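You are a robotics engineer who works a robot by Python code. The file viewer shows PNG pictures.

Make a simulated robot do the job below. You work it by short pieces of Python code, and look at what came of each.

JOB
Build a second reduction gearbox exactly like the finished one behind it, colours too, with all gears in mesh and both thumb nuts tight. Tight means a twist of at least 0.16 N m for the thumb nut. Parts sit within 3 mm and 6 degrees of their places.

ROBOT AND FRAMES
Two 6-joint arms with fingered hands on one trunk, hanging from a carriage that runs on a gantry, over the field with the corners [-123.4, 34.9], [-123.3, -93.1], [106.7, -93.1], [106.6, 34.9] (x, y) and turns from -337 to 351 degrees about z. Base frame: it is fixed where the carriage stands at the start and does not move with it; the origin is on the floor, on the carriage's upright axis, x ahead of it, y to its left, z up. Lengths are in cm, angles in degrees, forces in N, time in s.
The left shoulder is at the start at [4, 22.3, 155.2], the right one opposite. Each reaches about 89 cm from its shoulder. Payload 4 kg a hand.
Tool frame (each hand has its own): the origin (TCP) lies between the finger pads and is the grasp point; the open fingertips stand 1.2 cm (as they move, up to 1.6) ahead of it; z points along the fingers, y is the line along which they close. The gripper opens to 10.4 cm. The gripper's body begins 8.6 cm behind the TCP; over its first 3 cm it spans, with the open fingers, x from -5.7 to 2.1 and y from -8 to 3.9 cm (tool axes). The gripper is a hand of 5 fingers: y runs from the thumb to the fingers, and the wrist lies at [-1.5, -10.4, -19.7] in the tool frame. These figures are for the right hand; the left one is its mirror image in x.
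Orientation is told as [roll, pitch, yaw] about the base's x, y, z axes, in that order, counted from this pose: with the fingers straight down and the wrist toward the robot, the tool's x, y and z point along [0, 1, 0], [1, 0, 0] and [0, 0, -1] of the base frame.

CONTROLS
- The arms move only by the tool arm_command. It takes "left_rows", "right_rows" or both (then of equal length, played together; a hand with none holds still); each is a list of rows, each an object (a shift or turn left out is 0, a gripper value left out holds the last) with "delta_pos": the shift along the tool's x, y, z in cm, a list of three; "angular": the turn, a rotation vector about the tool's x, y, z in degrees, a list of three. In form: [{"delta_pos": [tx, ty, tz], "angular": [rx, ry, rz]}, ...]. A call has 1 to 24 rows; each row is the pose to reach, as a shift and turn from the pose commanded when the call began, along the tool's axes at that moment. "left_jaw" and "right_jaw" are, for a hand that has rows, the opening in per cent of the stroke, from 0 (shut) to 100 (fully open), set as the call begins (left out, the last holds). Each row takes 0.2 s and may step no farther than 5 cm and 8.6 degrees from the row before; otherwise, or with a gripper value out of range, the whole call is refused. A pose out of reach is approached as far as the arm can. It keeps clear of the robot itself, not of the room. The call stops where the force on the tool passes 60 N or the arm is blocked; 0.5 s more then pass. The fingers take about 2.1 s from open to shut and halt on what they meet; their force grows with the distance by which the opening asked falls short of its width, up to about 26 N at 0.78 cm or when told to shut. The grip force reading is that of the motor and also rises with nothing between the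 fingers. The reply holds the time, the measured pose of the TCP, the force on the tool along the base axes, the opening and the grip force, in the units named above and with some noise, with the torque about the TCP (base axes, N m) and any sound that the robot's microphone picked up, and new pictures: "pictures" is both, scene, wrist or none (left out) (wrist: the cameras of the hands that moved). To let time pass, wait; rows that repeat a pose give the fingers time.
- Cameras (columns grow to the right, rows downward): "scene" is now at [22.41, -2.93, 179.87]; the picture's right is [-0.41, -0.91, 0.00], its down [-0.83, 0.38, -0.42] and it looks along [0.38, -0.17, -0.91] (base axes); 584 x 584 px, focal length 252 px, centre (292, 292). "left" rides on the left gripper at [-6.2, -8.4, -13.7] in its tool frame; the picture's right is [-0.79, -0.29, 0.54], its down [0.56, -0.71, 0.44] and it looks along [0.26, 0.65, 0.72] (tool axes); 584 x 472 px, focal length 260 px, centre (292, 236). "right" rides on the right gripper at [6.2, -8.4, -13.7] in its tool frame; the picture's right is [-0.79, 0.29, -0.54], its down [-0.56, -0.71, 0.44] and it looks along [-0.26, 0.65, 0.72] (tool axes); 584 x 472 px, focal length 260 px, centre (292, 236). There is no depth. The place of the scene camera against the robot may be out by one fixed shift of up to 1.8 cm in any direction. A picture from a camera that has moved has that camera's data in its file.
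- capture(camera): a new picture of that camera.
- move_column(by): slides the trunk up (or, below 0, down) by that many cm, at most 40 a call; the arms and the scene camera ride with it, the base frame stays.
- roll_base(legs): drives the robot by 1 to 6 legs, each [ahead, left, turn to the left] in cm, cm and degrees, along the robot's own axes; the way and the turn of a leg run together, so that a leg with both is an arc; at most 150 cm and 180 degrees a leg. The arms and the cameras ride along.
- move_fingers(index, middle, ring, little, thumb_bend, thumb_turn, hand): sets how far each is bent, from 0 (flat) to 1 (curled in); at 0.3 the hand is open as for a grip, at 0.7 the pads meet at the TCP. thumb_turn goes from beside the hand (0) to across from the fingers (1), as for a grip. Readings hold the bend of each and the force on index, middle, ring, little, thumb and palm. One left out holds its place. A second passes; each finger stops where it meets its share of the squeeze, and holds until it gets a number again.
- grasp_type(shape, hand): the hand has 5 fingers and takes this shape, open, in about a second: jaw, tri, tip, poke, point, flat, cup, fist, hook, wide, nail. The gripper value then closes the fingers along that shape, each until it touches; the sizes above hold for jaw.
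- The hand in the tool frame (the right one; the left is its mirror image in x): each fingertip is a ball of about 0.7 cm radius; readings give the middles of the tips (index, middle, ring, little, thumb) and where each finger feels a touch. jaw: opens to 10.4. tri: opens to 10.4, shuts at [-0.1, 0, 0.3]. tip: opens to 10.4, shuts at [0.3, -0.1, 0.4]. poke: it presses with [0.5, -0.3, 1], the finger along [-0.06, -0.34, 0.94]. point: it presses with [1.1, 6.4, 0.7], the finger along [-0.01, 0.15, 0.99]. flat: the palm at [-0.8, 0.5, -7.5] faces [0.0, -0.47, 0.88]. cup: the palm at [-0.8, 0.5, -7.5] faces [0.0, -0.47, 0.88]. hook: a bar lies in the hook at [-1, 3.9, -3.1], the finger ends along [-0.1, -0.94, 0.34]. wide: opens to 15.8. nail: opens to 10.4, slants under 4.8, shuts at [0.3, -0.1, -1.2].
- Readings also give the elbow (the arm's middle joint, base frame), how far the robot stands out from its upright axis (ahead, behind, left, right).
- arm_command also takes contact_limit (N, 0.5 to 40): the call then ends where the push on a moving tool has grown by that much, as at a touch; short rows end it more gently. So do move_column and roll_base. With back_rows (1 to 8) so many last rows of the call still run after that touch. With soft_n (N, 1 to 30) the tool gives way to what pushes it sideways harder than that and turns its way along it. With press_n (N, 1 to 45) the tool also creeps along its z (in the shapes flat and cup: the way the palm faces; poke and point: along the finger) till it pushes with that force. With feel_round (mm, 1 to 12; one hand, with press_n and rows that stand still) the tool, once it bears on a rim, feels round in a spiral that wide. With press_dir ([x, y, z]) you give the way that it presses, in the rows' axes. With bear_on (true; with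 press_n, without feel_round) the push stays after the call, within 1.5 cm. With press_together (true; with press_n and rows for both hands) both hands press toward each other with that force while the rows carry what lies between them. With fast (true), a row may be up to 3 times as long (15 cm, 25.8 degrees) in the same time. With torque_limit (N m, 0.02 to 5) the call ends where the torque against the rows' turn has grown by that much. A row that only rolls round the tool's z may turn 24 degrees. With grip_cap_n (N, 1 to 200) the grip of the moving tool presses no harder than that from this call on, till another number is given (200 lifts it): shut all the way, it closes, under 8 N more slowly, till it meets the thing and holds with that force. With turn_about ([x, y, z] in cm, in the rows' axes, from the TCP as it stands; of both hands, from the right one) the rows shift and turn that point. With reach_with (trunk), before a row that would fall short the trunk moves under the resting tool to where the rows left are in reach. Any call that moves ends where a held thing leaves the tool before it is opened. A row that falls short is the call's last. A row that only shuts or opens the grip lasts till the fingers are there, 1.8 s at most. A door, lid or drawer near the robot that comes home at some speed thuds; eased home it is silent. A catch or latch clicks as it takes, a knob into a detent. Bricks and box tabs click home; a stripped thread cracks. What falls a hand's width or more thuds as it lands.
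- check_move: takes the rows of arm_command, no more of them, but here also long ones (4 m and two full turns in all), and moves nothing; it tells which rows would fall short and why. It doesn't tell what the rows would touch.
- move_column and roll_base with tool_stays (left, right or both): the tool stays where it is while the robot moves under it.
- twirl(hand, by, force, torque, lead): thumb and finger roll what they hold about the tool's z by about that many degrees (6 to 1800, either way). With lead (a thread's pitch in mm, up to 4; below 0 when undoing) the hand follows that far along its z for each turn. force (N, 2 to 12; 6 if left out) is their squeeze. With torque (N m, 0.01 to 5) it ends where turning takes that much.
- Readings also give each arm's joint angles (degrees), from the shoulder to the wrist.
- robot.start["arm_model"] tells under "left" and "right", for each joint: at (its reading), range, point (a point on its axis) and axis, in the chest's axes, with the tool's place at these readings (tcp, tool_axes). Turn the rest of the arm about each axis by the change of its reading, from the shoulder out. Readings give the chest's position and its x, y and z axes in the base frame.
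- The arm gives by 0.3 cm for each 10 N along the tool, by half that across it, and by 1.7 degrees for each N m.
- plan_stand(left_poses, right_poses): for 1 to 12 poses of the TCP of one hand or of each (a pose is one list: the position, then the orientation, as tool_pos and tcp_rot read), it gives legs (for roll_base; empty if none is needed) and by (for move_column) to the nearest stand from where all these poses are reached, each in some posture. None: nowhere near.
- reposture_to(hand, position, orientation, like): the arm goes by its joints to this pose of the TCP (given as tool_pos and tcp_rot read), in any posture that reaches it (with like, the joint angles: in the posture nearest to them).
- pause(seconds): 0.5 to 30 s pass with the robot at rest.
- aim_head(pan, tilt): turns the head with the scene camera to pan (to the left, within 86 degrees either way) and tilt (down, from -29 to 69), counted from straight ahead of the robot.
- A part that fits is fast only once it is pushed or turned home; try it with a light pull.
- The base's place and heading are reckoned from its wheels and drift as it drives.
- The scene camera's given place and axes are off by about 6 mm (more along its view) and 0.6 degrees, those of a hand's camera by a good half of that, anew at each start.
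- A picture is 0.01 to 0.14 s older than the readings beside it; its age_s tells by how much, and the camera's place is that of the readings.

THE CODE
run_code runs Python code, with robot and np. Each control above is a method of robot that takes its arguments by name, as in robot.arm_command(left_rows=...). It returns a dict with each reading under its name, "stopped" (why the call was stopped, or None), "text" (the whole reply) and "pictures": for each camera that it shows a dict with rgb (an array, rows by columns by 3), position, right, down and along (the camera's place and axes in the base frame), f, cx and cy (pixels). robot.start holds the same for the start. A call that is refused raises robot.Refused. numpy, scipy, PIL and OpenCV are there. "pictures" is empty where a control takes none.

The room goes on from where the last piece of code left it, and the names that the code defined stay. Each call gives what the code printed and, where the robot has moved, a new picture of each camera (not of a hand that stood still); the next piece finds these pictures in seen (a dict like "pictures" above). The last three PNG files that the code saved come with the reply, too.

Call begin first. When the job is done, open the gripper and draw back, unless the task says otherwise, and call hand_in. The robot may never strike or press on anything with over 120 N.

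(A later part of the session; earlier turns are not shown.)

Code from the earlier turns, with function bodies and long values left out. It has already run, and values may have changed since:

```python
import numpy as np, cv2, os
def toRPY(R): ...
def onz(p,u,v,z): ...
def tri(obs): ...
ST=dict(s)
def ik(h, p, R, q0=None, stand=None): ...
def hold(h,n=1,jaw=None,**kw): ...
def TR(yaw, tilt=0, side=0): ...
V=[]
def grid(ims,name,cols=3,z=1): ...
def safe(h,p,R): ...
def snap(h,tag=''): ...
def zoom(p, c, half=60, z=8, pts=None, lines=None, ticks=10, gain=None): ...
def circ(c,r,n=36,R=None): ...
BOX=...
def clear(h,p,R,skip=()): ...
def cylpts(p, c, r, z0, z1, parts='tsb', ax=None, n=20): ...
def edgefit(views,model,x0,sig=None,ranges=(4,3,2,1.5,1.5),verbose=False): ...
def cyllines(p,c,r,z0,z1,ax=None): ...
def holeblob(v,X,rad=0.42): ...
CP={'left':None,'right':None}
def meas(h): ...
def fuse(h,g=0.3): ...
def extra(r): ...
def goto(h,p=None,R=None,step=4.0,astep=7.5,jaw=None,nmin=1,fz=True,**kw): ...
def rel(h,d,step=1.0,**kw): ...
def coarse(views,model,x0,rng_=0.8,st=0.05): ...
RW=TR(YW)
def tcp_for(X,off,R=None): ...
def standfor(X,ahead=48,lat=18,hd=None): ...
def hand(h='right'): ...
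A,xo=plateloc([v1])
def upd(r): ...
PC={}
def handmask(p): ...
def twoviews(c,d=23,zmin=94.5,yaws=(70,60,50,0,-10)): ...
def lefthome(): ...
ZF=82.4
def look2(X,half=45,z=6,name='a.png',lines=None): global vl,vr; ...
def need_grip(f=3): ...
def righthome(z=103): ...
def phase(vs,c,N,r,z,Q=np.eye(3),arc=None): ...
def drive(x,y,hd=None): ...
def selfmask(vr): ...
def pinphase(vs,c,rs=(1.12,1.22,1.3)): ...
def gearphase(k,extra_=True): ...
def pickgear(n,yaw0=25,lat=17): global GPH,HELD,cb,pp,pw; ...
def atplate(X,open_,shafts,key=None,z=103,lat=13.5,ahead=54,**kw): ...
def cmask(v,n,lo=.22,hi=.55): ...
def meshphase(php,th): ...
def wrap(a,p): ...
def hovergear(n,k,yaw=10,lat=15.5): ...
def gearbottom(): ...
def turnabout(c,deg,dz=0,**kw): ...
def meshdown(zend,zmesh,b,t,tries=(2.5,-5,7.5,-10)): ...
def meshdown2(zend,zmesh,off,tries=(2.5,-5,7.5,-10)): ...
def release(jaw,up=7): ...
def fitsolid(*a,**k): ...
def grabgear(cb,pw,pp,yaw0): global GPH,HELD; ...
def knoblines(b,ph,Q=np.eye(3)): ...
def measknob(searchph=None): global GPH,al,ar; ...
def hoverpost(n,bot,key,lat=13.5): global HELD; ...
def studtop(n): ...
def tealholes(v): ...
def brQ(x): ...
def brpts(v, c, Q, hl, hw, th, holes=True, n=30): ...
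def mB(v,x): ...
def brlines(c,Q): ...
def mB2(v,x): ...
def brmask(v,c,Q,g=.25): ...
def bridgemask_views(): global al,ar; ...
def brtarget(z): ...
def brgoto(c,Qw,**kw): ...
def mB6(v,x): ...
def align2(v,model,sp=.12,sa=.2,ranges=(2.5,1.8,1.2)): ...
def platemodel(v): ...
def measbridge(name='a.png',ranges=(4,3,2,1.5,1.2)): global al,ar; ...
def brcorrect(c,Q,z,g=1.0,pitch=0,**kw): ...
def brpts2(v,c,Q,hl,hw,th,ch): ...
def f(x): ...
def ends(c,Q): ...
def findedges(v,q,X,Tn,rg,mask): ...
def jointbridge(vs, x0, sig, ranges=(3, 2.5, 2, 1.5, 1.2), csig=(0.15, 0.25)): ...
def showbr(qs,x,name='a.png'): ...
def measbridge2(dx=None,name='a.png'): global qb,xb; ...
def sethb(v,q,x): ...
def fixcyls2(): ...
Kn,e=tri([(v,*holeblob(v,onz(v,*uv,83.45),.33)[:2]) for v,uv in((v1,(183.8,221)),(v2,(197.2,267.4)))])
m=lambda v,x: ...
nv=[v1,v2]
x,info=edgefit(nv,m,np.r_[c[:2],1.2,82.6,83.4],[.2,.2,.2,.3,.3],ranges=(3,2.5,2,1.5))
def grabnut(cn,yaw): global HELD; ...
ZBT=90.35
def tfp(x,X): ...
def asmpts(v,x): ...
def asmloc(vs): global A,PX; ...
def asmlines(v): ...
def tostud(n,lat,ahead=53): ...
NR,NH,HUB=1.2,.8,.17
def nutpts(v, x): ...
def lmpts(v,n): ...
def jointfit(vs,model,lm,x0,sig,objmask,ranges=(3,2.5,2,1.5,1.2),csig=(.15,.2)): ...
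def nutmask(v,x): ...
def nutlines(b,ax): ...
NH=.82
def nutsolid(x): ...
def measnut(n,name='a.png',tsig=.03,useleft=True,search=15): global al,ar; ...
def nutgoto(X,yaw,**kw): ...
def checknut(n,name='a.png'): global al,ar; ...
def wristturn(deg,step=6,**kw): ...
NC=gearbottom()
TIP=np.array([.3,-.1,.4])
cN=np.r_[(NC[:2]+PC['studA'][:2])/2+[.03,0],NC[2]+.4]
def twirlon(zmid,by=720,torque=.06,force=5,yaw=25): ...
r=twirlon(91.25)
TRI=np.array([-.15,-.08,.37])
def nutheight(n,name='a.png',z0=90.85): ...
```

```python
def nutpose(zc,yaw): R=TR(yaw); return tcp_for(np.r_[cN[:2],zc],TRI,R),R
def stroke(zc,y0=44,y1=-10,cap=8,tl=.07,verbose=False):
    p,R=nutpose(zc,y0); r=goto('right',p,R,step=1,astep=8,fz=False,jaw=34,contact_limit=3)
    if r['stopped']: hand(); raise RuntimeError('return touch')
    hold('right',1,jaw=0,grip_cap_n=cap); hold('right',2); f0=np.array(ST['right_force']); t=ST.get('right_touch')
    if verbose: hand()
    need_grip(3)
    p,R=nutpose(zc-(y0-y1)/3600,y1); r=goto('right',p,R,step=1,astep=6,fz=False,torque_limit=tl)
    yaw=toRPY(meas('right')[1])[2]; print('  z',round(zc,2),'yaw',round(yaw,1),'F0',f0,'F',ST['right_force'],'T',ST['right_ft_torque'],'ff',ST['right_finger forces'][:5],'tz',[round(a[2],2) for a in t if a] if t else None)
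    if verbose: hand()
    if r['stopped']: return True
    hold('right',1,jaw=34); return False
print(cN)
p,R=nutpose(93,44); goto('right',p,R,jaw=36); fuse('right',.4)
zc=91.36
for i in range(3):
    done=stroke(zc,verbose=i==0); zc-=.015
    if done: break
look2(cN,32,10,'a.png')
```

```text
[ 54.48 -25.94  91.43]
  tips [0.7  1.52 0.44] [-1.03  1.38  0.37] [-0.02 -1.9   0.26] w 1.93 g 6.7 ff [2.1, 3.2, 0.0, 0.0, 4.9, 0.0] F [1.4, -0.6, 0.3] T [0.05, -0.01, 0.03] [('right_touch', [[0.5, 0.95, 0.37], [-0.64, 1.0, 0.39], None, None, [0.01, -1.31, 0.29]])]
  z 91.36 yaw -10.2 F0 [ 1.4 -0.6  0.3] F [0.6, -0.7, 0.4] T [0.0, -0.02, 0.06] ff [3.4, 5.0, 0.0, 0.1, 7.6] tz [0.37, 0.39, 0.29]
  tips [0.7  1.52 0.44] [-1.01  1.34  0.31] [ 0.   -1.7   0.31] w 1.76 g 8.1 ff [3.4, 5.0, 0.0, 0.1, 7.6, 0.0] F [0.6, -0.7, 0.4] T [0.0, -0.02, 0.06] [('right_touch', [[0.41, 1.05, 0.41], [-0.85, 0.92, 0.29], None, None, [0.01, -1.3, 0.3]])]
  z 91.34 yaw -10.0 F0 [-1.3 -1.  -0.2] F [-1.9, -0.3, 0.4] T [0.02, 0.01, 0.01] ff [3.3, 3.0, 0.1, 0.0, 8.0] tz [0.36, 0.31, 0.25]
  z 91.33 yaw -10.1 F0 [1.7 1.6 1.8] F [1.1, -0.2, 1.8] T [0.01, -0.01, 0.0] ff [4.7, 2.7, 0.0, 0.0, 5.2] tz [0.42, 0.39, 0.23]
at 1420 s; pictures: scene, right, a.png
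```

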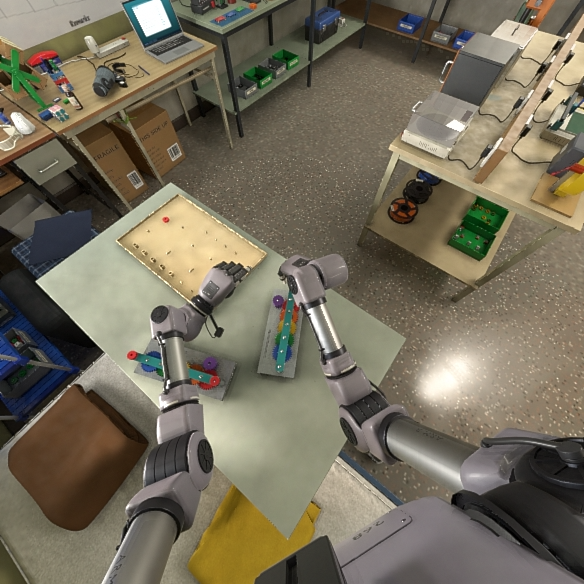

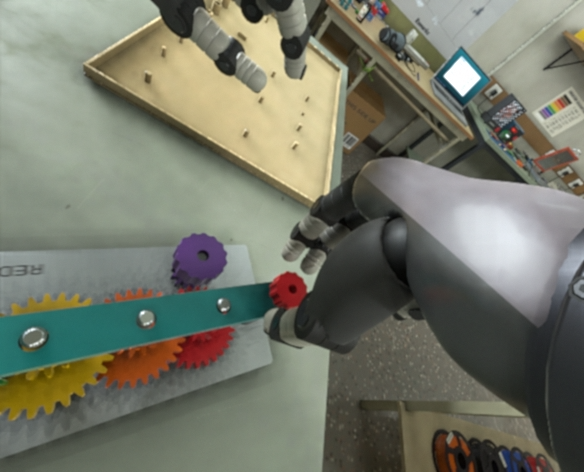

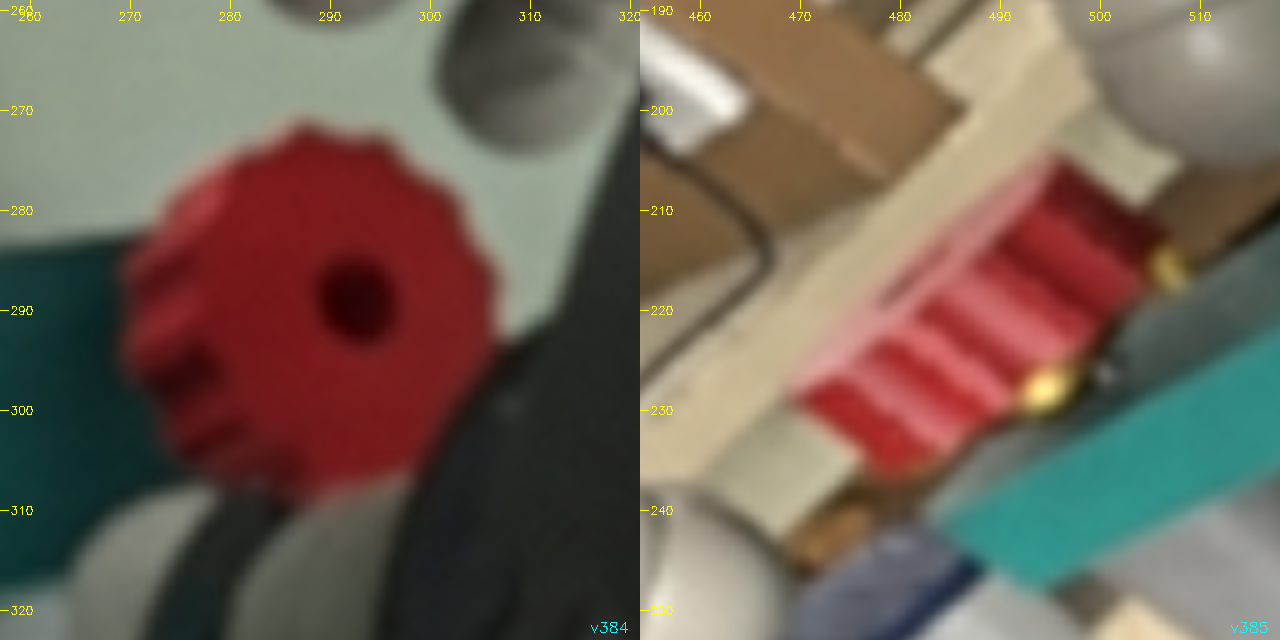

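```python
for i in range(12):
    done=stroke(zc); zc=max(91.12,zc-.015)
    if done: break
print(i,done)
look2(cN,32,10,'a.png')
```

```text
z 91.31 yaw -10.3 F0 [ 0.1  1.3 -1.1] F [0.4, -1.1, 0.2] T [0.0, 0.01, 0.0] ff [4.6, 2.3, 0.0, 0.0, 5.4] tz [0.49, 0.41, 0.24]
  z 91.3 yaw -10.1 F0 [-0.3 -3.5  0.2] F [-3.3, -2.1, -0.3] T [0.0, 0.02, 0.08] ff [3.2, 4.1, 0.0, 0.0, 8.7] tz [0.35, 0.4, 0.28]
  z 91.28 yaw -10.1 F0 [0.4 0.6 2.6] F [0.0, -0.3, 0.0] T [0.01, 0.02, 0.03] ff [3.3, 3.0, 0.0, 0.0, 5.5] tz [0.37, 0.4, 0.25]
  z 91.27 yaw -10.0 F0 [ 1.2  0.9 -1.6] F [0.0, -1.4, -0.4] T [-0.02, 0.02, 0.05] ff [4.8, 2.3, 0.0, 0.0, 6.2] tz [0.55, 0.38, 0.3]
  z 91.25 yaw -10.1 F0 [-1.6 -2.2  0.3] F [-3.0, -1.7, 0.7] T [0.0, 0.03, 0.03] ff [3.5, 3.7, 0.0, 0.0, 8.9] tz [0.36, 0.33, 0.26]
  z 91.24 yaw -10.1 F0 [-0.3 -1.6 -0.3] F [-1.4, -0.6, 0.2] T [0.01, 0.03, 0.04] ff [3.3, 3.4, 0.0, 0.1, 7.8] tz [0.31, 0.36, 0.26]
  z 91.22 yaw -10.1 F0 [0.6 0.1 0.1] F [-1.6, -2.0, 0.8] T [-0.05, 0.03, 0.01] ff [4.1, 3.3, 0.1, 0.0, 7.4] tz [0.39, 0.45, 0.3]
  z 91.21 yaw -10.0 F0 [0.6 1.6 1.4] F [-2.1, -0.7, -0.2] T [0.03, 0.0, 0.04] ff [3.7, 3.0, 0.0, 0.0, 7.5] tz [0.47, 0.4, 0.27]
  z 91.19 yaw -10.3 F0 [ 1.6 -0.6  0.7] F [-0.7, -2.5, -0.3] T [0.02, -0.01, 0.01] ff [3.7, 3.1, 0.1, 0.1, 7.4] tz [0.39, 0.33, 0.34]
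  z 91.18 yaw -10.1 F0 [0.4 0.7 0.9] F [-1.1, -1.6, 0.5] T [0.0, 0.01, 0.08] ff [3.9, 2.9, 0.0, 0.1, 6.9] tz [0.5, 0.42, 0.29]
  z 91.16 yaw -10.1 F0 [0.3 1.9 0. ] F [-1.1, -1.8, 0.2] T [0.0, 0.01, 0.04] ff [3.7, 2.9, 0.1, 0.1, 8.1] tz [0.42, 0.44, 0.29]
  z 91.15 yaw -10.0 F0 [1.1 0.9 0.4] F [0.0, -2.6, 0.5] T [-0.01, -0.01, 0.06] ff [5.3, 4.2, 0.1, 0.0, 8.8] tz [0.43, 0.34, 0.26]
11 False
at 1518 s; pictures: scene, a.png
```

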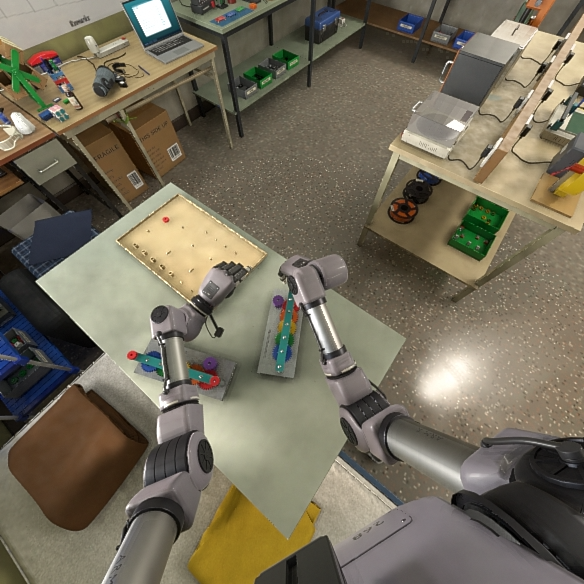

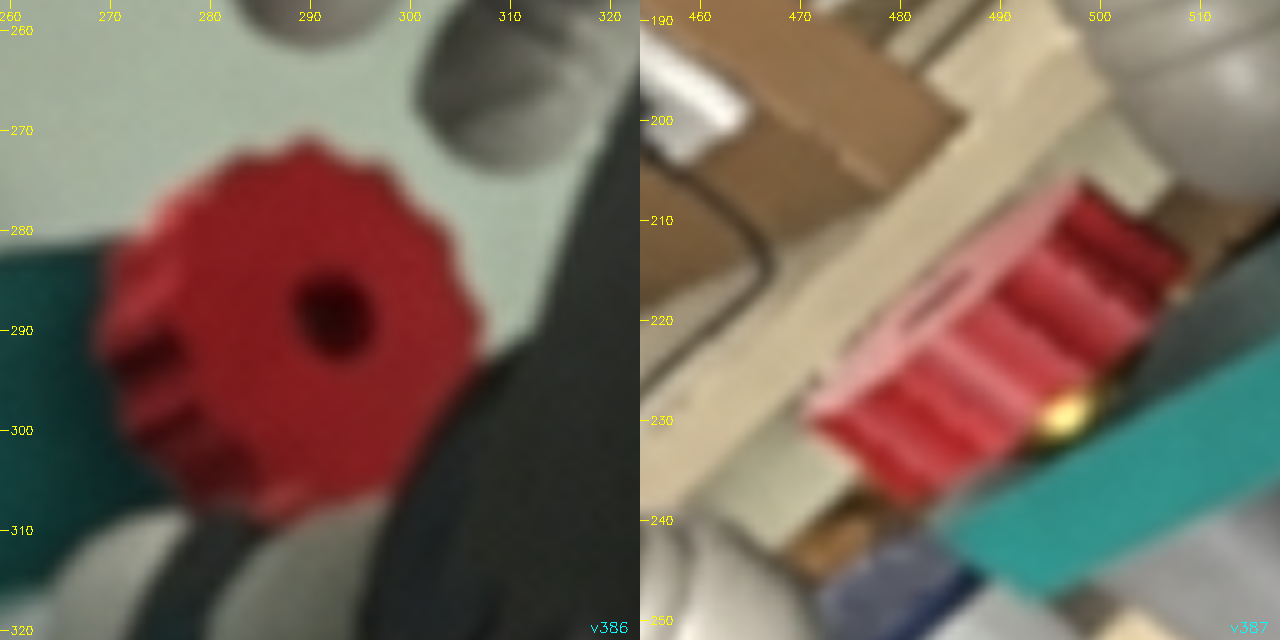

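```python
for i in range(12):
    done=stroke(zc); zc=max(91.1,zc-.015)
    if done: break
print(i,done); hand()
look2(cN,32,10,'a.png')
```

```text
z 91.13 yaw -10.0 F0 [0.6 0.1 1.2] F [-1.5, -1.8, -0.2] T [-0.02, 0.04, 0.05] ff [4.3, 3.8, 0.0, 0.0, 7.5] tz [0.46, 0.4, 0.31]
   ['stopped in row 9 (right hand): the torque grew by the amount asked; the commanded pose is now the measured one']
STOPPED stopped in row 9 (right hand): the torque grew by the amount asked; the commanded pose is now the measured one
  z 91.12 yaw -8.8 F0 [1.1 1.3 0.8] F [-1.9, -2.2, 0.8] T [0.01, 0.03, 0.09] ff [4.9, 2.4, 0.0, 0.1, 9.1] tz [0.34, 0.42, 0.3]
1 True
  tips [0.75 1.27 0.43] [-0.94  1.1   0.41] [-0.13 -2.01  0.34] w 1.51 g 7.9 ff [4.9, 2.4, 0.0, 0.1, 9.1, 0.0] F [-1.9, -2.2, 0.8] T [0.01, 0.03, 0.09] [('right_touch', [[0.53, 0.95, 0.33], [-0.59, 0.82, 0.42], None, None, [0.09, -1.48, 0.29]])]
at 1533 s; pictures: scene, right, a.png
```

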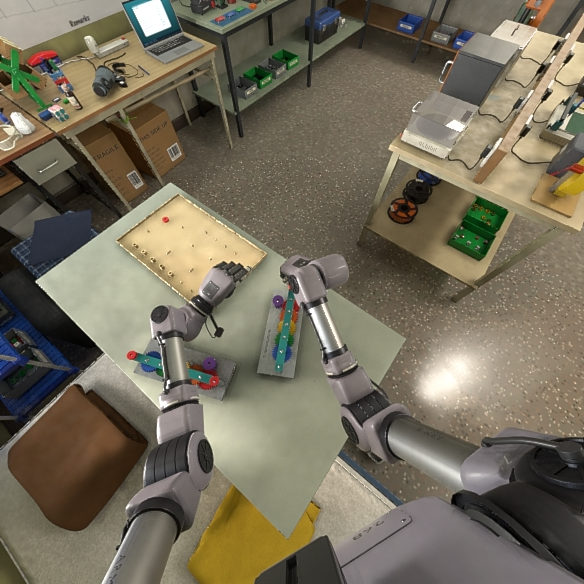

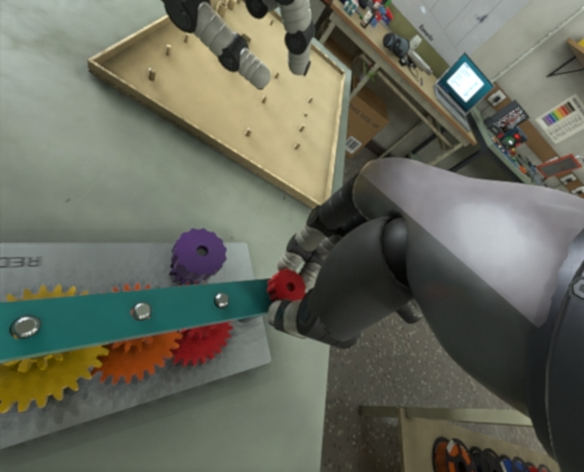

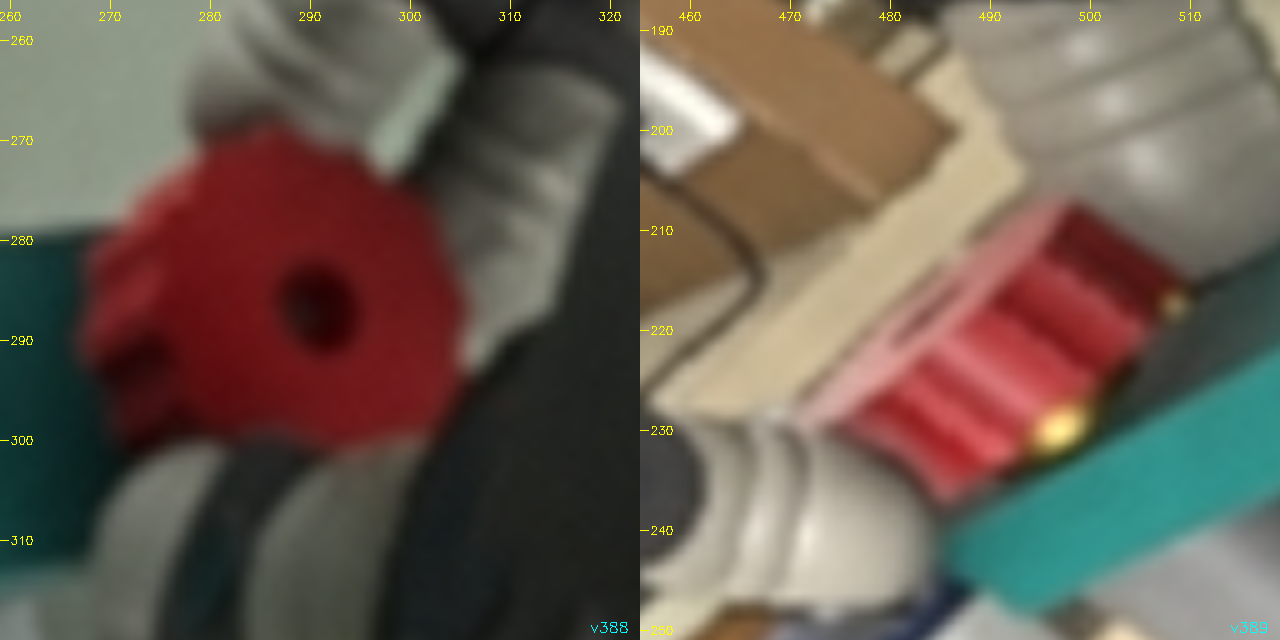

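```python
def meanT(n=5):
    T=[]
    for i in range(n): upd(robot.pause(seconds=.5)); T.append(ST['right_ft_torque'][2])
    return np.mean(T)
def tighten(zc,target=.22,y0=44,y1=-8,cap=22,step=3):
    hold('right',1,jaw=34); p,R=nutpose(zc,y0); r=goto('right',p,R,step=1,astep=8,fz=False,contact_limit=3)
    if r['stopped']: hand(); raise RuntimeError('return touch')
    T0=meanT(6); hold('right',1,jaw=0,grip_cap_n=cap); hold('right',3); hand(); print('  T0',round(T0,3),'after grip',round(meanT(3),3)); y=y0; log=[]
    while y>y1:
        y-=step; p,R=nutpose(zc,y); r=goto('right',p,R,step=1,astep=1.5,fz=False,torque_limit=.15); T=meanT(3)-T0; log.append((y,round(float(T),3)))
        if extra(r) or r['stopped']: print(r['text'][-300:])
        if T>=target or r['stopped']: break
    print(log); hand(); return T
T=tighten(91.1); look2(cN,32,10,'a.png')
```

```text
tips [0.69 1.48 0.32] [-0.98  1.36  0.28] [ 0.06 -1.73  0.28] w 1.57 g 21.4 ff [9.5, 10.1, 0.0, 0.0, 20.6, 0.0] F [-2.1, -1.1, 0.1] T [-0.04, 0.0, -0.05] [('right_touch', [[0.54, 1.07, 0.25], [-0.67, 1.02, 0.41], None, None, [-0.06, -1.17, 0.28]])]
  T0 -0.008 after grip -0.013
[(41, 0.045), (38, 0.078), (35, 0.108), (32, 0.072), (29, 0.115), (26, 0.102), (23, 0.105), (20, 0.145), (17, 0.188), (14, 0.168), (11, 0.172), (8, 0.168), (5, 0.175), (2, 0.198), (-1, 0.195), (-4, 0.218), (-7, 0.195), (-10, 0.222)]
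  tips [0.72 1.45 0.31] [-0.97  1.24  0.34] [-0.02 -1.7   0.34] w 1.38 g 22.3 ff [11.3, 11.6, 0.0, 0.0, 21.5, 0.0] F [-0.9, -1.9, -0.3] T [0.06, 0.01, 0.22] [('right_touch', [[0.41, 1.01, 0.36], [-0.82, 0.92, 0.37], None, None, [-0.08, -1.31, 0.26]])]
at 1583 s; pictures: scene, a.png
```

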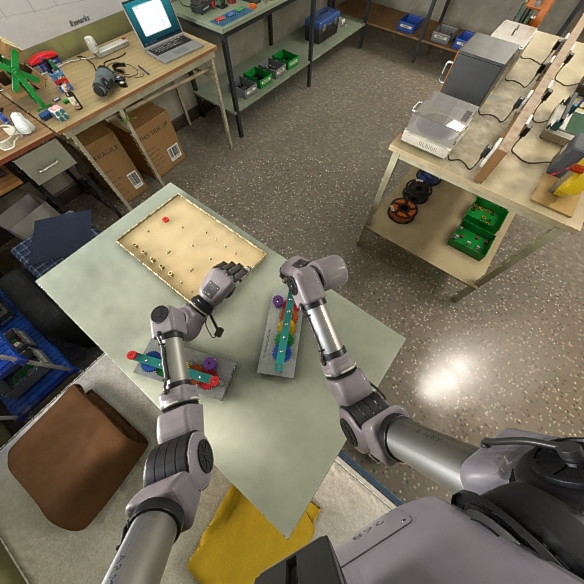

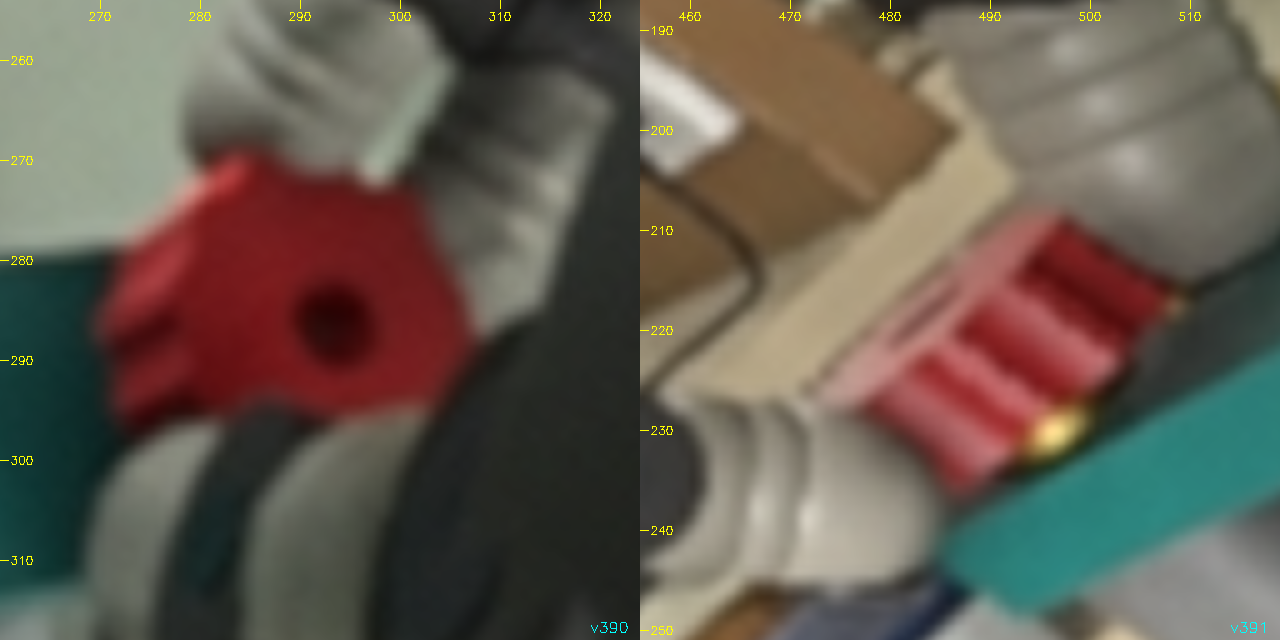

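```python
print(meanT(12))
T=tighten(91.1,target=.245,y0=30,y1=0,step=2.5); print(meanT(12))
hold('right',1,jaw=36); print('zero',meanT(12)); release(None,5)
goto('right',np.r_[cN[:2]+[1,-2],95],TR(5)); zn=nutheight('studA',z0=90.55)
```

```text
0.2025
  tips [0.66 1.27 0.37] [-0.96  1.26  0.39] [-0.01 -1.9   0.34] w 1.57 g 19.0 ff [9.6, 8.4, 0.1, 0.1, 16.4, 0.1] F [0.0, 2.4, 0.5] T [0.05, -0.03, -0.05] [('right_touch', [[0.56, 0.9, 0.36], [-0.75, 0.94, 0.42], None, None, [-0.1, -1.46, 0.2]])]
  T0 0.012 after grip -0.033
[(27.5, 0.015), (25.0, 0.048), (22.5, 0.148), (20.0, 0.172), (17.5, 0.142), (15.0, 0.192), (12.5, 0.202), (10.0, 0.245)]
  tips [0.73 1.27 0.4 ] [-1.01  1.3   0.4 ] [-0.18 -1.91  0.32] w 1.36 g 21.5 ff [13.3, 9.8, 0.0, 0.0, 21.5, 0.1] F [-0.3, 2.1, 0.8] T [0.03, -0.04, 0.25] [('right_touch', [[0.47, 0.79, 0.36], [-0.81, 0.89, 0.51], None, None, [-0.15, -1.43, 0.26]])]
0.02583333333333333
zero 0.0033333333333333335
  tips [0.78 2.59 0.41] [-1.07  2.6   0.34] [ 0.03 -2.72  0.28] w 3.6 g 0.0 ff [0.1, 0.0, 0.0, 0.0, 0.0, 0.1] F [0.8, -0.6, 0.1] T [0.0, -0.01, 0.01] []
  align2 right [-0.02  0.01 -0.   -0.05 -0.05 -0.11] 67 0.35
  align2 left [-0.03  0.01 -0.02 -0.02  0.04  0.02] 34 0.39
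  red underside 90.57 gap under hub 0.05
at 1635 s; pictures: scene, right, a.png
```

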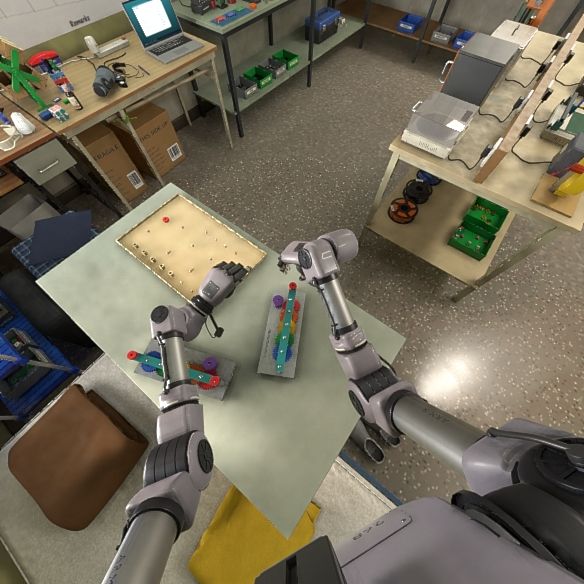

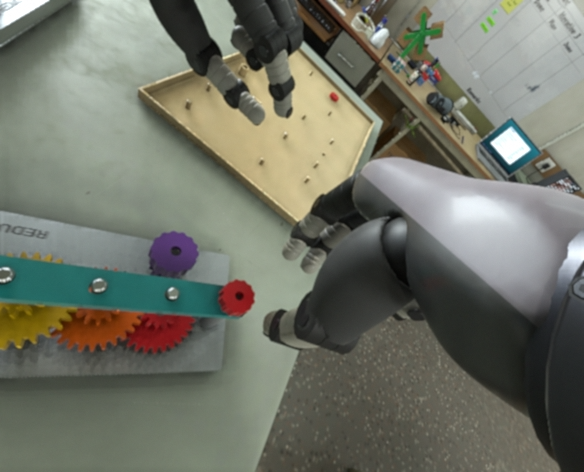

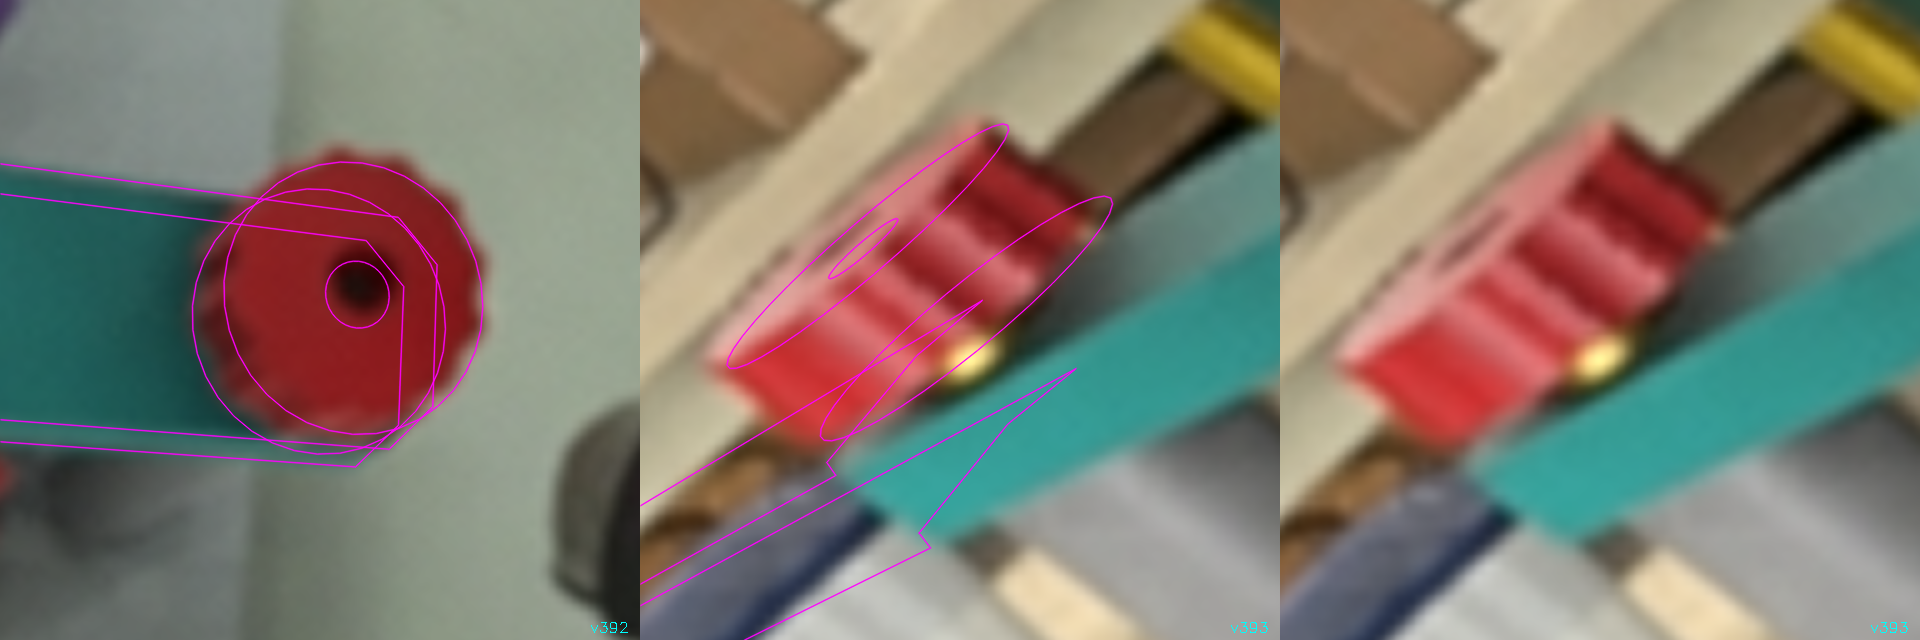

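```python
print(list(ST))
def lobes(n):
    upd(robot.pause(seconds=.5)); v=snap('right'); v=align2(dict(v,mask=nutmask(v,np.r_[PC[n][:2],90.6])),lambda q:lmpts(q,n),sp=.1,sa=.12,ranges=(1.8,1.5,1.2))
    K_=np.r_[PC[n][:2],91.45]; hb=holeblob(v,K_,.35); K_=onz(v,hb[0],hb[1],91.45); v['mask']=handmask(V[v['id']]); ph,o=phase([v],K_-[0,0,1],12,1.2,1); print('  lobes',round(ph,1),o); return ph
VIEWP=np.r_[cN[:2]+[1,-2],95]
ph0=lobes('studA')
p,R=nutpose(93,30); goto('right',p,R,jaw=36); fuse('right',.3)
def loadtest(zc,target=.2,y0=30,y1=5,cap=24,step=2.5):
    p,R=nutpose(zc,y0); r=goto('right',p,R,step=1,astep=8,fz=False,contact_limit=3)
    if r['stopped']: hand(); raise RuntimeError('touch')
    hold('right',1,jaw=0,grip_cap_n=cap); hold('right',3); hand(); y=y0; log=[]
    while y>y1:
        y-=step; p,R=nutpose(zc,y); r=goto('right',p,R,step=1,astep=1.5,fz=False,torque_limit=.2); T=meanT(3); log.append((y,round(float(T),3)))
        if T>=target or r['stopped']: break
    print(log); hand()
    tt=[]
    for i in range(6): r=upd(robot.pause(seconds=.5)); tt.append((ST['right_ft_torque'][2],extra(r)))
    print(tt); hand()
loadtest(91.05)
hold('right',1,jaw=36); release(None,4); goto('right',VIEWP,TR(5)); ph1=lobes('studA')
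```

```text
['stopped', 'text', 'time', 'left_tool_pos', 'left_tcp_rot', 'left_force', 'left_ft_torque', 'left_width', 'left_grasp_force', 'left_shape', 'left_bend', 'left_finger forces', 'left_fingertips', 'left_joint angles', 'left_elbow', 'right_tool_pos', 'right_tcp_rot', 'right_force', 'right_ft_torque', 'right_width', 'right_grasp_force', 'right_shape', 'right_bend', 'right_finger forces', 'right_fingertips', 'right_joint angles', 'right_elbow', 'trunk travel left (down, up)', 'robot x, y, heading', 'stands out', 'chest position', 'chest axes', 'head pan, tilt', 'pictures', 'arm_model', 'left hand out of reach, approached as far as the arm can', "left joints allow a turn about the tool's z of", 'left_mean force', 'right_mean force', "right joints allow a turn about the tool's z of", 'right hand out of reach, approached as far as the arm can', 'stopped in row 11 (right hand)', 'stopped in row 13 (right hand)', 'stopped in row 20 (right hand)', 'stopped in row 8 (right hand)', 'stopped in row 7 (right hand)', 'stopped in row 1 (right hand)', 'stopped in row 16 (right hand)', 'stopped in row 17 (right hand)', 'stopped in row 12 (right hand)', 'stopped in row 5 (right hand)', 'stopped in row 14 (right hand)', 'stopped in row 22 (right hand)', 'stopped in row 18 (right hand)', 'stopped in row 9 (right hand)', 'fingers rolled', 'strokes']
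  align2 right [-0.04  0.01 -0.02 -0.04 -0.05 -0.11] 70 0.36
  lobes 13.6 [(np.float64(13.6), np.float64(0.48))]
  tips [0.72 1.43 0.42] [-0.96  1.42  0.42] [-0.01 -1.76  0.35] w 1.47 g 16.6 ff [7.7, 8.3, 0.1, 0.1, 16.6, 0.0] F [-1.0, -0.6, -0.1] T [-0.03, 0.01, 0.0] [('right_touch', [[0.44, 0.99, 0.43], [-0.63, 0.93, 0.46], None, None, [-0.07, -1.16, 0.32]])]
[(27.5, -0.02), (25.0, 0.11), (22.5, 0.153), (20.0, 0.163), (17.5, 0.197), (15.0, 0.217)]
  tips [0.66 1.38 0.33] [-0.99  1.36  0.41] [-0.13 -1.74  0.29] w 1.29 g 24.1 ff [12.4, 10.8, 0.0, 0.0, 24.7, 0.0] F [-4.1, -0.3, 0.6] T [0.0, 0.04, 0.23] [('right_touch', [[0.38, 0.92, 0.39], [-0.8, 1.02, 0.57], None, None, [-0.13, -1.31, 0.33]])]
[(0.27, []), (0.26, []), (0.25, []), (0.21, []), (0.23, []), (0.26, [])]
  tips [0.66 1.38 0.33] [-0.99  1.36  0.41] [ 0.01 -1.66  0.27] w 1.29 g 24.4 ff [13.2, 10.6, 0.0, 0.0, 24.6, 0.1] F [-2.5, -0.8, 0.5] T [-0.03, -0.02, 0.26] [('right_touch', [[0.54, 1.01, 0.34], [-0.8, 1.01, 0.47], None, None, [-0.04, -1.29, 0.3]])]
  tips [0.79 2.6  0.38] [-0.91  2.59  0.44] [-0.01 -2.73  0.33] w 3.95 g 0.0 ff [0.1, 0.1, 0.1, 0.0, 0.0, 0.1] F [-0.6, -0.3, -0.4] T [0.0, 0.03, -0.02] []
  align2 right [-0.03  0.06 -0.06  0.07 -0.1  -0.16] 69 0.43
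  lobes 5.5 [(np.float64(5.5), np.float64(0.45))]
at 1662 s; pictures: scene, right
```

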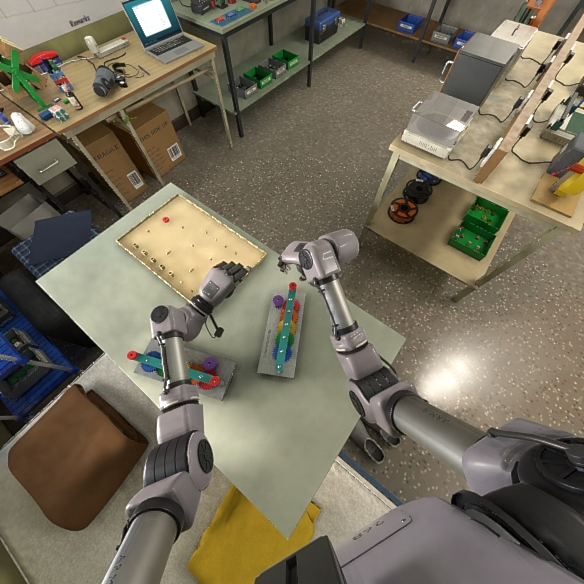

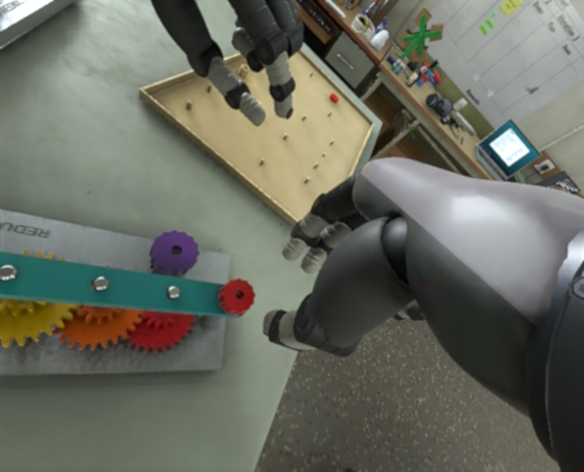

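```python
c=np.array([115.2,-21.4,83.4]); lefthome(); righthome(); upd(robot.grasp_type(shape='nail',hand='right')); x,y=standfor(c,48,17); drive(x,min(y,34))
nv=[twoviews(c,d=22,zmin=91)]
for p,yw in(((c[0]-6,c[1]-7,88.5),25),((c[0]+8,c[1]-4,88.5),45),((c[0]+1,c[1]-3,87),29.2)):
    p=np.array(p,float); R=TR(yw)
    if safe('right',p,R)[0] and min(clear('right',p,R,skip=('tray',)).values())>2:
        goto('right',p,R); upd(robot.pause(seconds=.5)); nv.append(snap('right'))
for v in nv: selfmask(v)
m=lambda v,x:cylpts(v,x[:2],1.21,x[2]-.8,x[2],'tb',n=36)
x,sc=coarse(nv,m,np.r_[c[:2],83.45],.8,.05); x,info=edgefit(nv,m,x,[.2,.2,.2],ranges=(3,2.5,2,1.5)); print(x,info)
Kn,e=tri([(v,*holeblob(v,x,.4)[:2]) for v in nv]); print(Kn,e)
grid([zoom(v,x,25,8,lines=cyllines(v,x[:2],1.21,x[2]-.8,x[2])+[circ(x,.31)]) for v in nv],'a.png',4)
```

```text
drive None [ 81.29  15.71 -27.98 138.18] []
Traceback (most recent call last):
  File "code173", line 2, in <module>
    nv=[twoviews(c,d=22,zmin=91)]
        ~~~~~~~~^^^^^^^^^^^^^^^^
  File "code51", line 7, in twoviews
    raise RuntimeError('no side view')
RuntimeError: no side view
at 1672 s; pictures: scene, right, left
```

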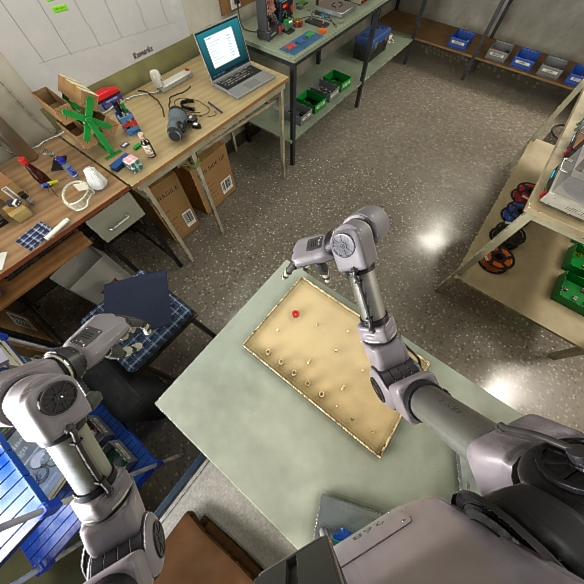

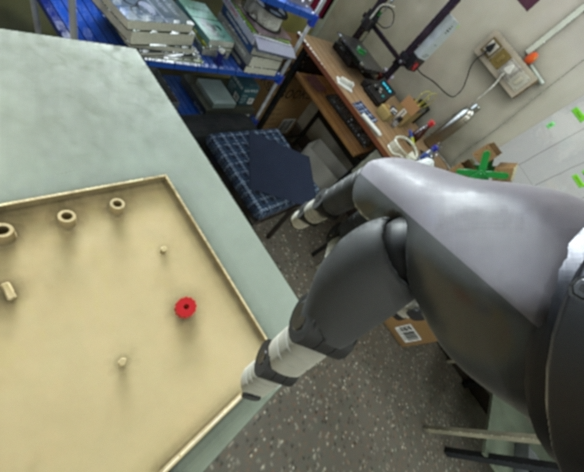

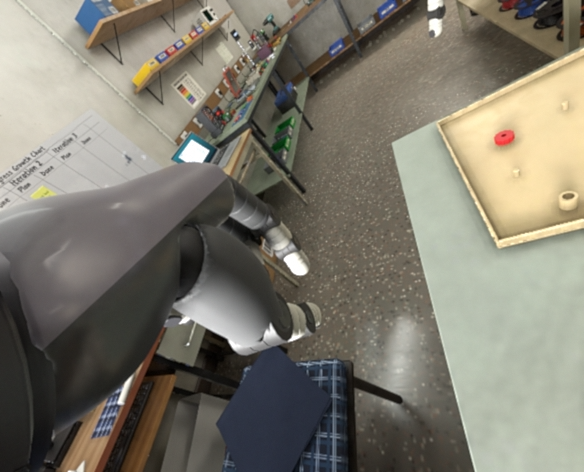

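```python
BOX['tray']=((97.2,-18.6,83),(24.4,15.4,1.0),0)
hold('right',1,jaw=40)
nv=[twoviews(c,d=22,zmin=91)]
for p,yw in(((c[0]-6,c[1]-7,88.5),25),((c[0]+8,c[1]-4,88.5),45),((c[0]+1,c[1]-3,87.5),29.2)):
    p=np.array(p,float); R=TR(yw)
    if safe('right',p,R)[0] and min(clear('right',p,R).values())>1.5:
        goto('right',p,R); upd(robot.pause(seconds=.5)); nv.append(snap('right'))
for v in nv: selfmask(v)
m=lambda v,x:cylpts(v,x[:2],1.21,x[2]-.8,x[2],'tb',n=36)
x,sc=coarse(nv,m,np.r_[c[:2],83.45],.8,.05); x,info=edgefit(nv,m,x,[.2,.2,.2],ranges=(3,2.5,2,1.5)); print(x,info)
Kn,e=tri([(v,*holeblob(v,x,.4)[:2]) for v in nv]); print(Kn,e)
grid([zoom(v,x,25,8,lines=cyllines(v,x[:2],1.21,x[2]-.8,x[2])+[circ(x,.31)]) for v in nv],'a.png',4)
```

```text
[114.71 -21.54  83.44] [(396, 52, 0.36), (397, 53, 0.61), (398, 52, 0.62), (399, 53, 0.54)]
[114.71 -21.55  83.49] [[-0.2, -0.1], [-0.2, -0.5], [0.7, 0.1], [-0.1, 0.7]]
at 1681 s; pictures: scene, right, a.png
```

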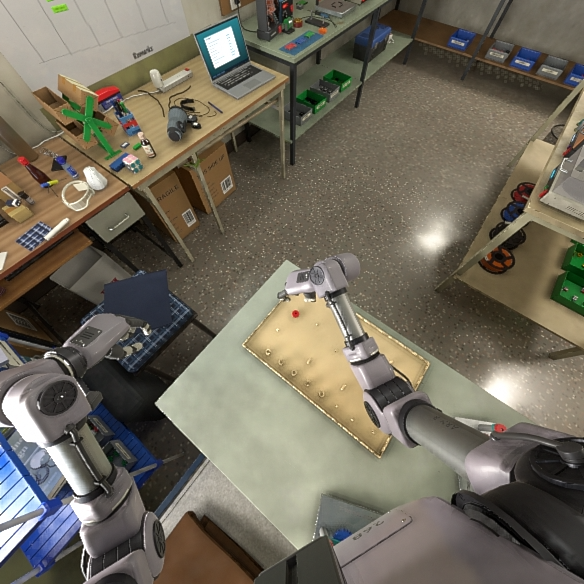

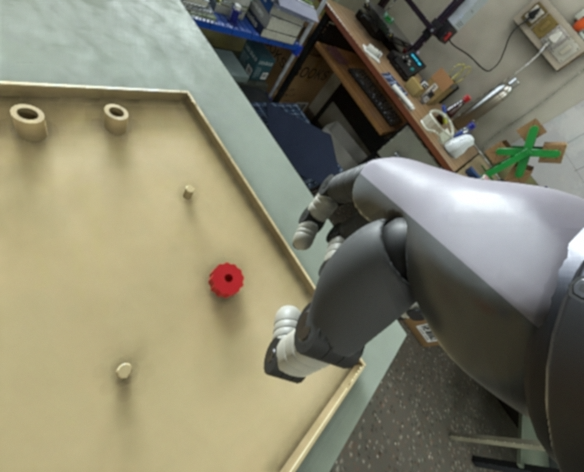

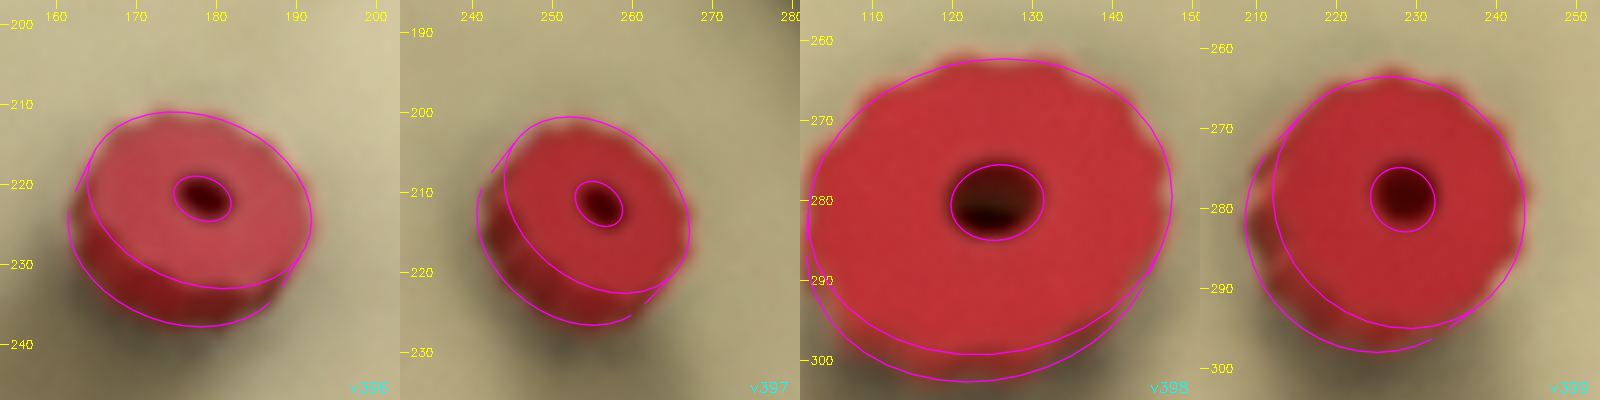

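```python
grabnut(np.array([114.71,-21.54,ZF]),40); os.replace('a.png','b.png')
vs=tostud('studB',14.5); hand()
HELD={'bot':np.array([.31,-.15,-.82]),'ax':np.array([0,0,-1.])}
X=studtop('studB')
for yw in(-10,0,10,70,80,90):
    R=TR(yw); p=tcp_for(X,HELD['bot'],R); print(yw,ik('right',p,R)[0].round(0),safe('right',p,R)[0])
grid([zoom(vs[0],np.r_[A[2][:2],88],160,2,lines=asmlines(vs[0]),ticks=0),zoom(vs[1],studtop('studB'),53,6,lines=asmlines(vs[1]),ticks=0)],'a.png',2)
```

```text
["stopped in row 18 (right hand): the force on the tool changed by as much as was asked; the commanded pose now lies on the row's line, as far along as the tool got"]
STOPPED stopped in row 18 (right hand): the force on the tool changed by as much as was asked; the commanded pose now lies on the row's line, as far along as the tool got
  tips [ 0.74  2.5  -1.22] [-1.01 -0.42 -4.66] [ 0.03 -2.64 -1.24] w 3.68 g 0.1 ff [0.4, 0.1, 0.1, 0.1, 0.0, 0.0] F [0.5, -0.5, 0.4] T [0.02, 0.02, 0.0] [('right_touch', [[1.18, 2.06, -0.5], None, None, None, None])]
tcp [114.97 -21.93  81.95] [-0.07 -0.11 -0.5 ]
  tips [ 0.67  1.39 -1.23] [-0.98 -0.38 -5.8 ] [ 0.03 -2.08 -1.31] w 1.96 g 6.2 ff [6.4, 0.0, 0.0, 0.1, 6.9, 0.1] F [-0.3, 0.1, 3.8] T [0.03, 0.0, 0.01] [('right_touch', [[0.78, 0.9, -1.1], None, None, None, [0.18, -1.33, -1.21]])]
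  tips [ 0.67  1.39 -1.23] [-0.97 -0.34 -5.83] [ 0.03 -2.08 -1.31] w 1.93 g 5.7 ff [5.0, 0.0, 0.0, 0.0, 5.0, 0.1] F [0.5, 0.0, -0.2] T [0.0, 0.0, -0.03] [('right_touch', [[0.6, 1.04, -1.21], None, None, None, [0.05, -1.39, -1.33]])]
  tips [ 0.67  1.39 -1.23] [-0.97 -0.34 -5.83] [ 0.03 -2.08 -1.31] w 1.93 g 6.0 ff [4.9, 0.1, 0.0, 0.0, 5.0, 0.0] F [0.0, 0.3, -0.2] T [0.0, 0.0, 0.0] [('right_touch', [[0.68, 1.0, -1.23], None, None, None, [0.17, -1.46, -1.33]])]
drive None [  2.92  33.62 -28.03 138.15] []
  asm [ 0.07 -0.01 -0.22] 0.78 [(403, 152, 0.39), (404, 155, 0.4)]
  tips [ 0.67  1.39 -1.23] [-0.97 -0.34 -5.83] [-0.06 -2.02 -1.29] w 1.91 g 6.1 ff [5.3, 0.1, 0.0, 0.1, 5.2, 0.1] F [0.2, 0.4, 0.1] T [0.03, 0.01, -0.01] [('right_touch', [[0.58, 0.96, -1.24], None, None, None, [0.13, -1.38, -1.24]])]
-10 [ 11. -15.   0.  95.  -3. -70. -20.] False
0 [ 12. -12.   0.  95.   6. -74. -29.] False
10 [ 14.  -9.   0.  94.  13. -78. -37.] True
70 [  32.   -3.    0.   70.   35. -103.  -88.] True
80 [  35.   -4.    0.   64.   34. -107.  -98.] True
90 [  39.   -5.    0.   57.   32. -110. -107.] True
at 1707 s; pictures: scene, right, left, b.png, a.png
```

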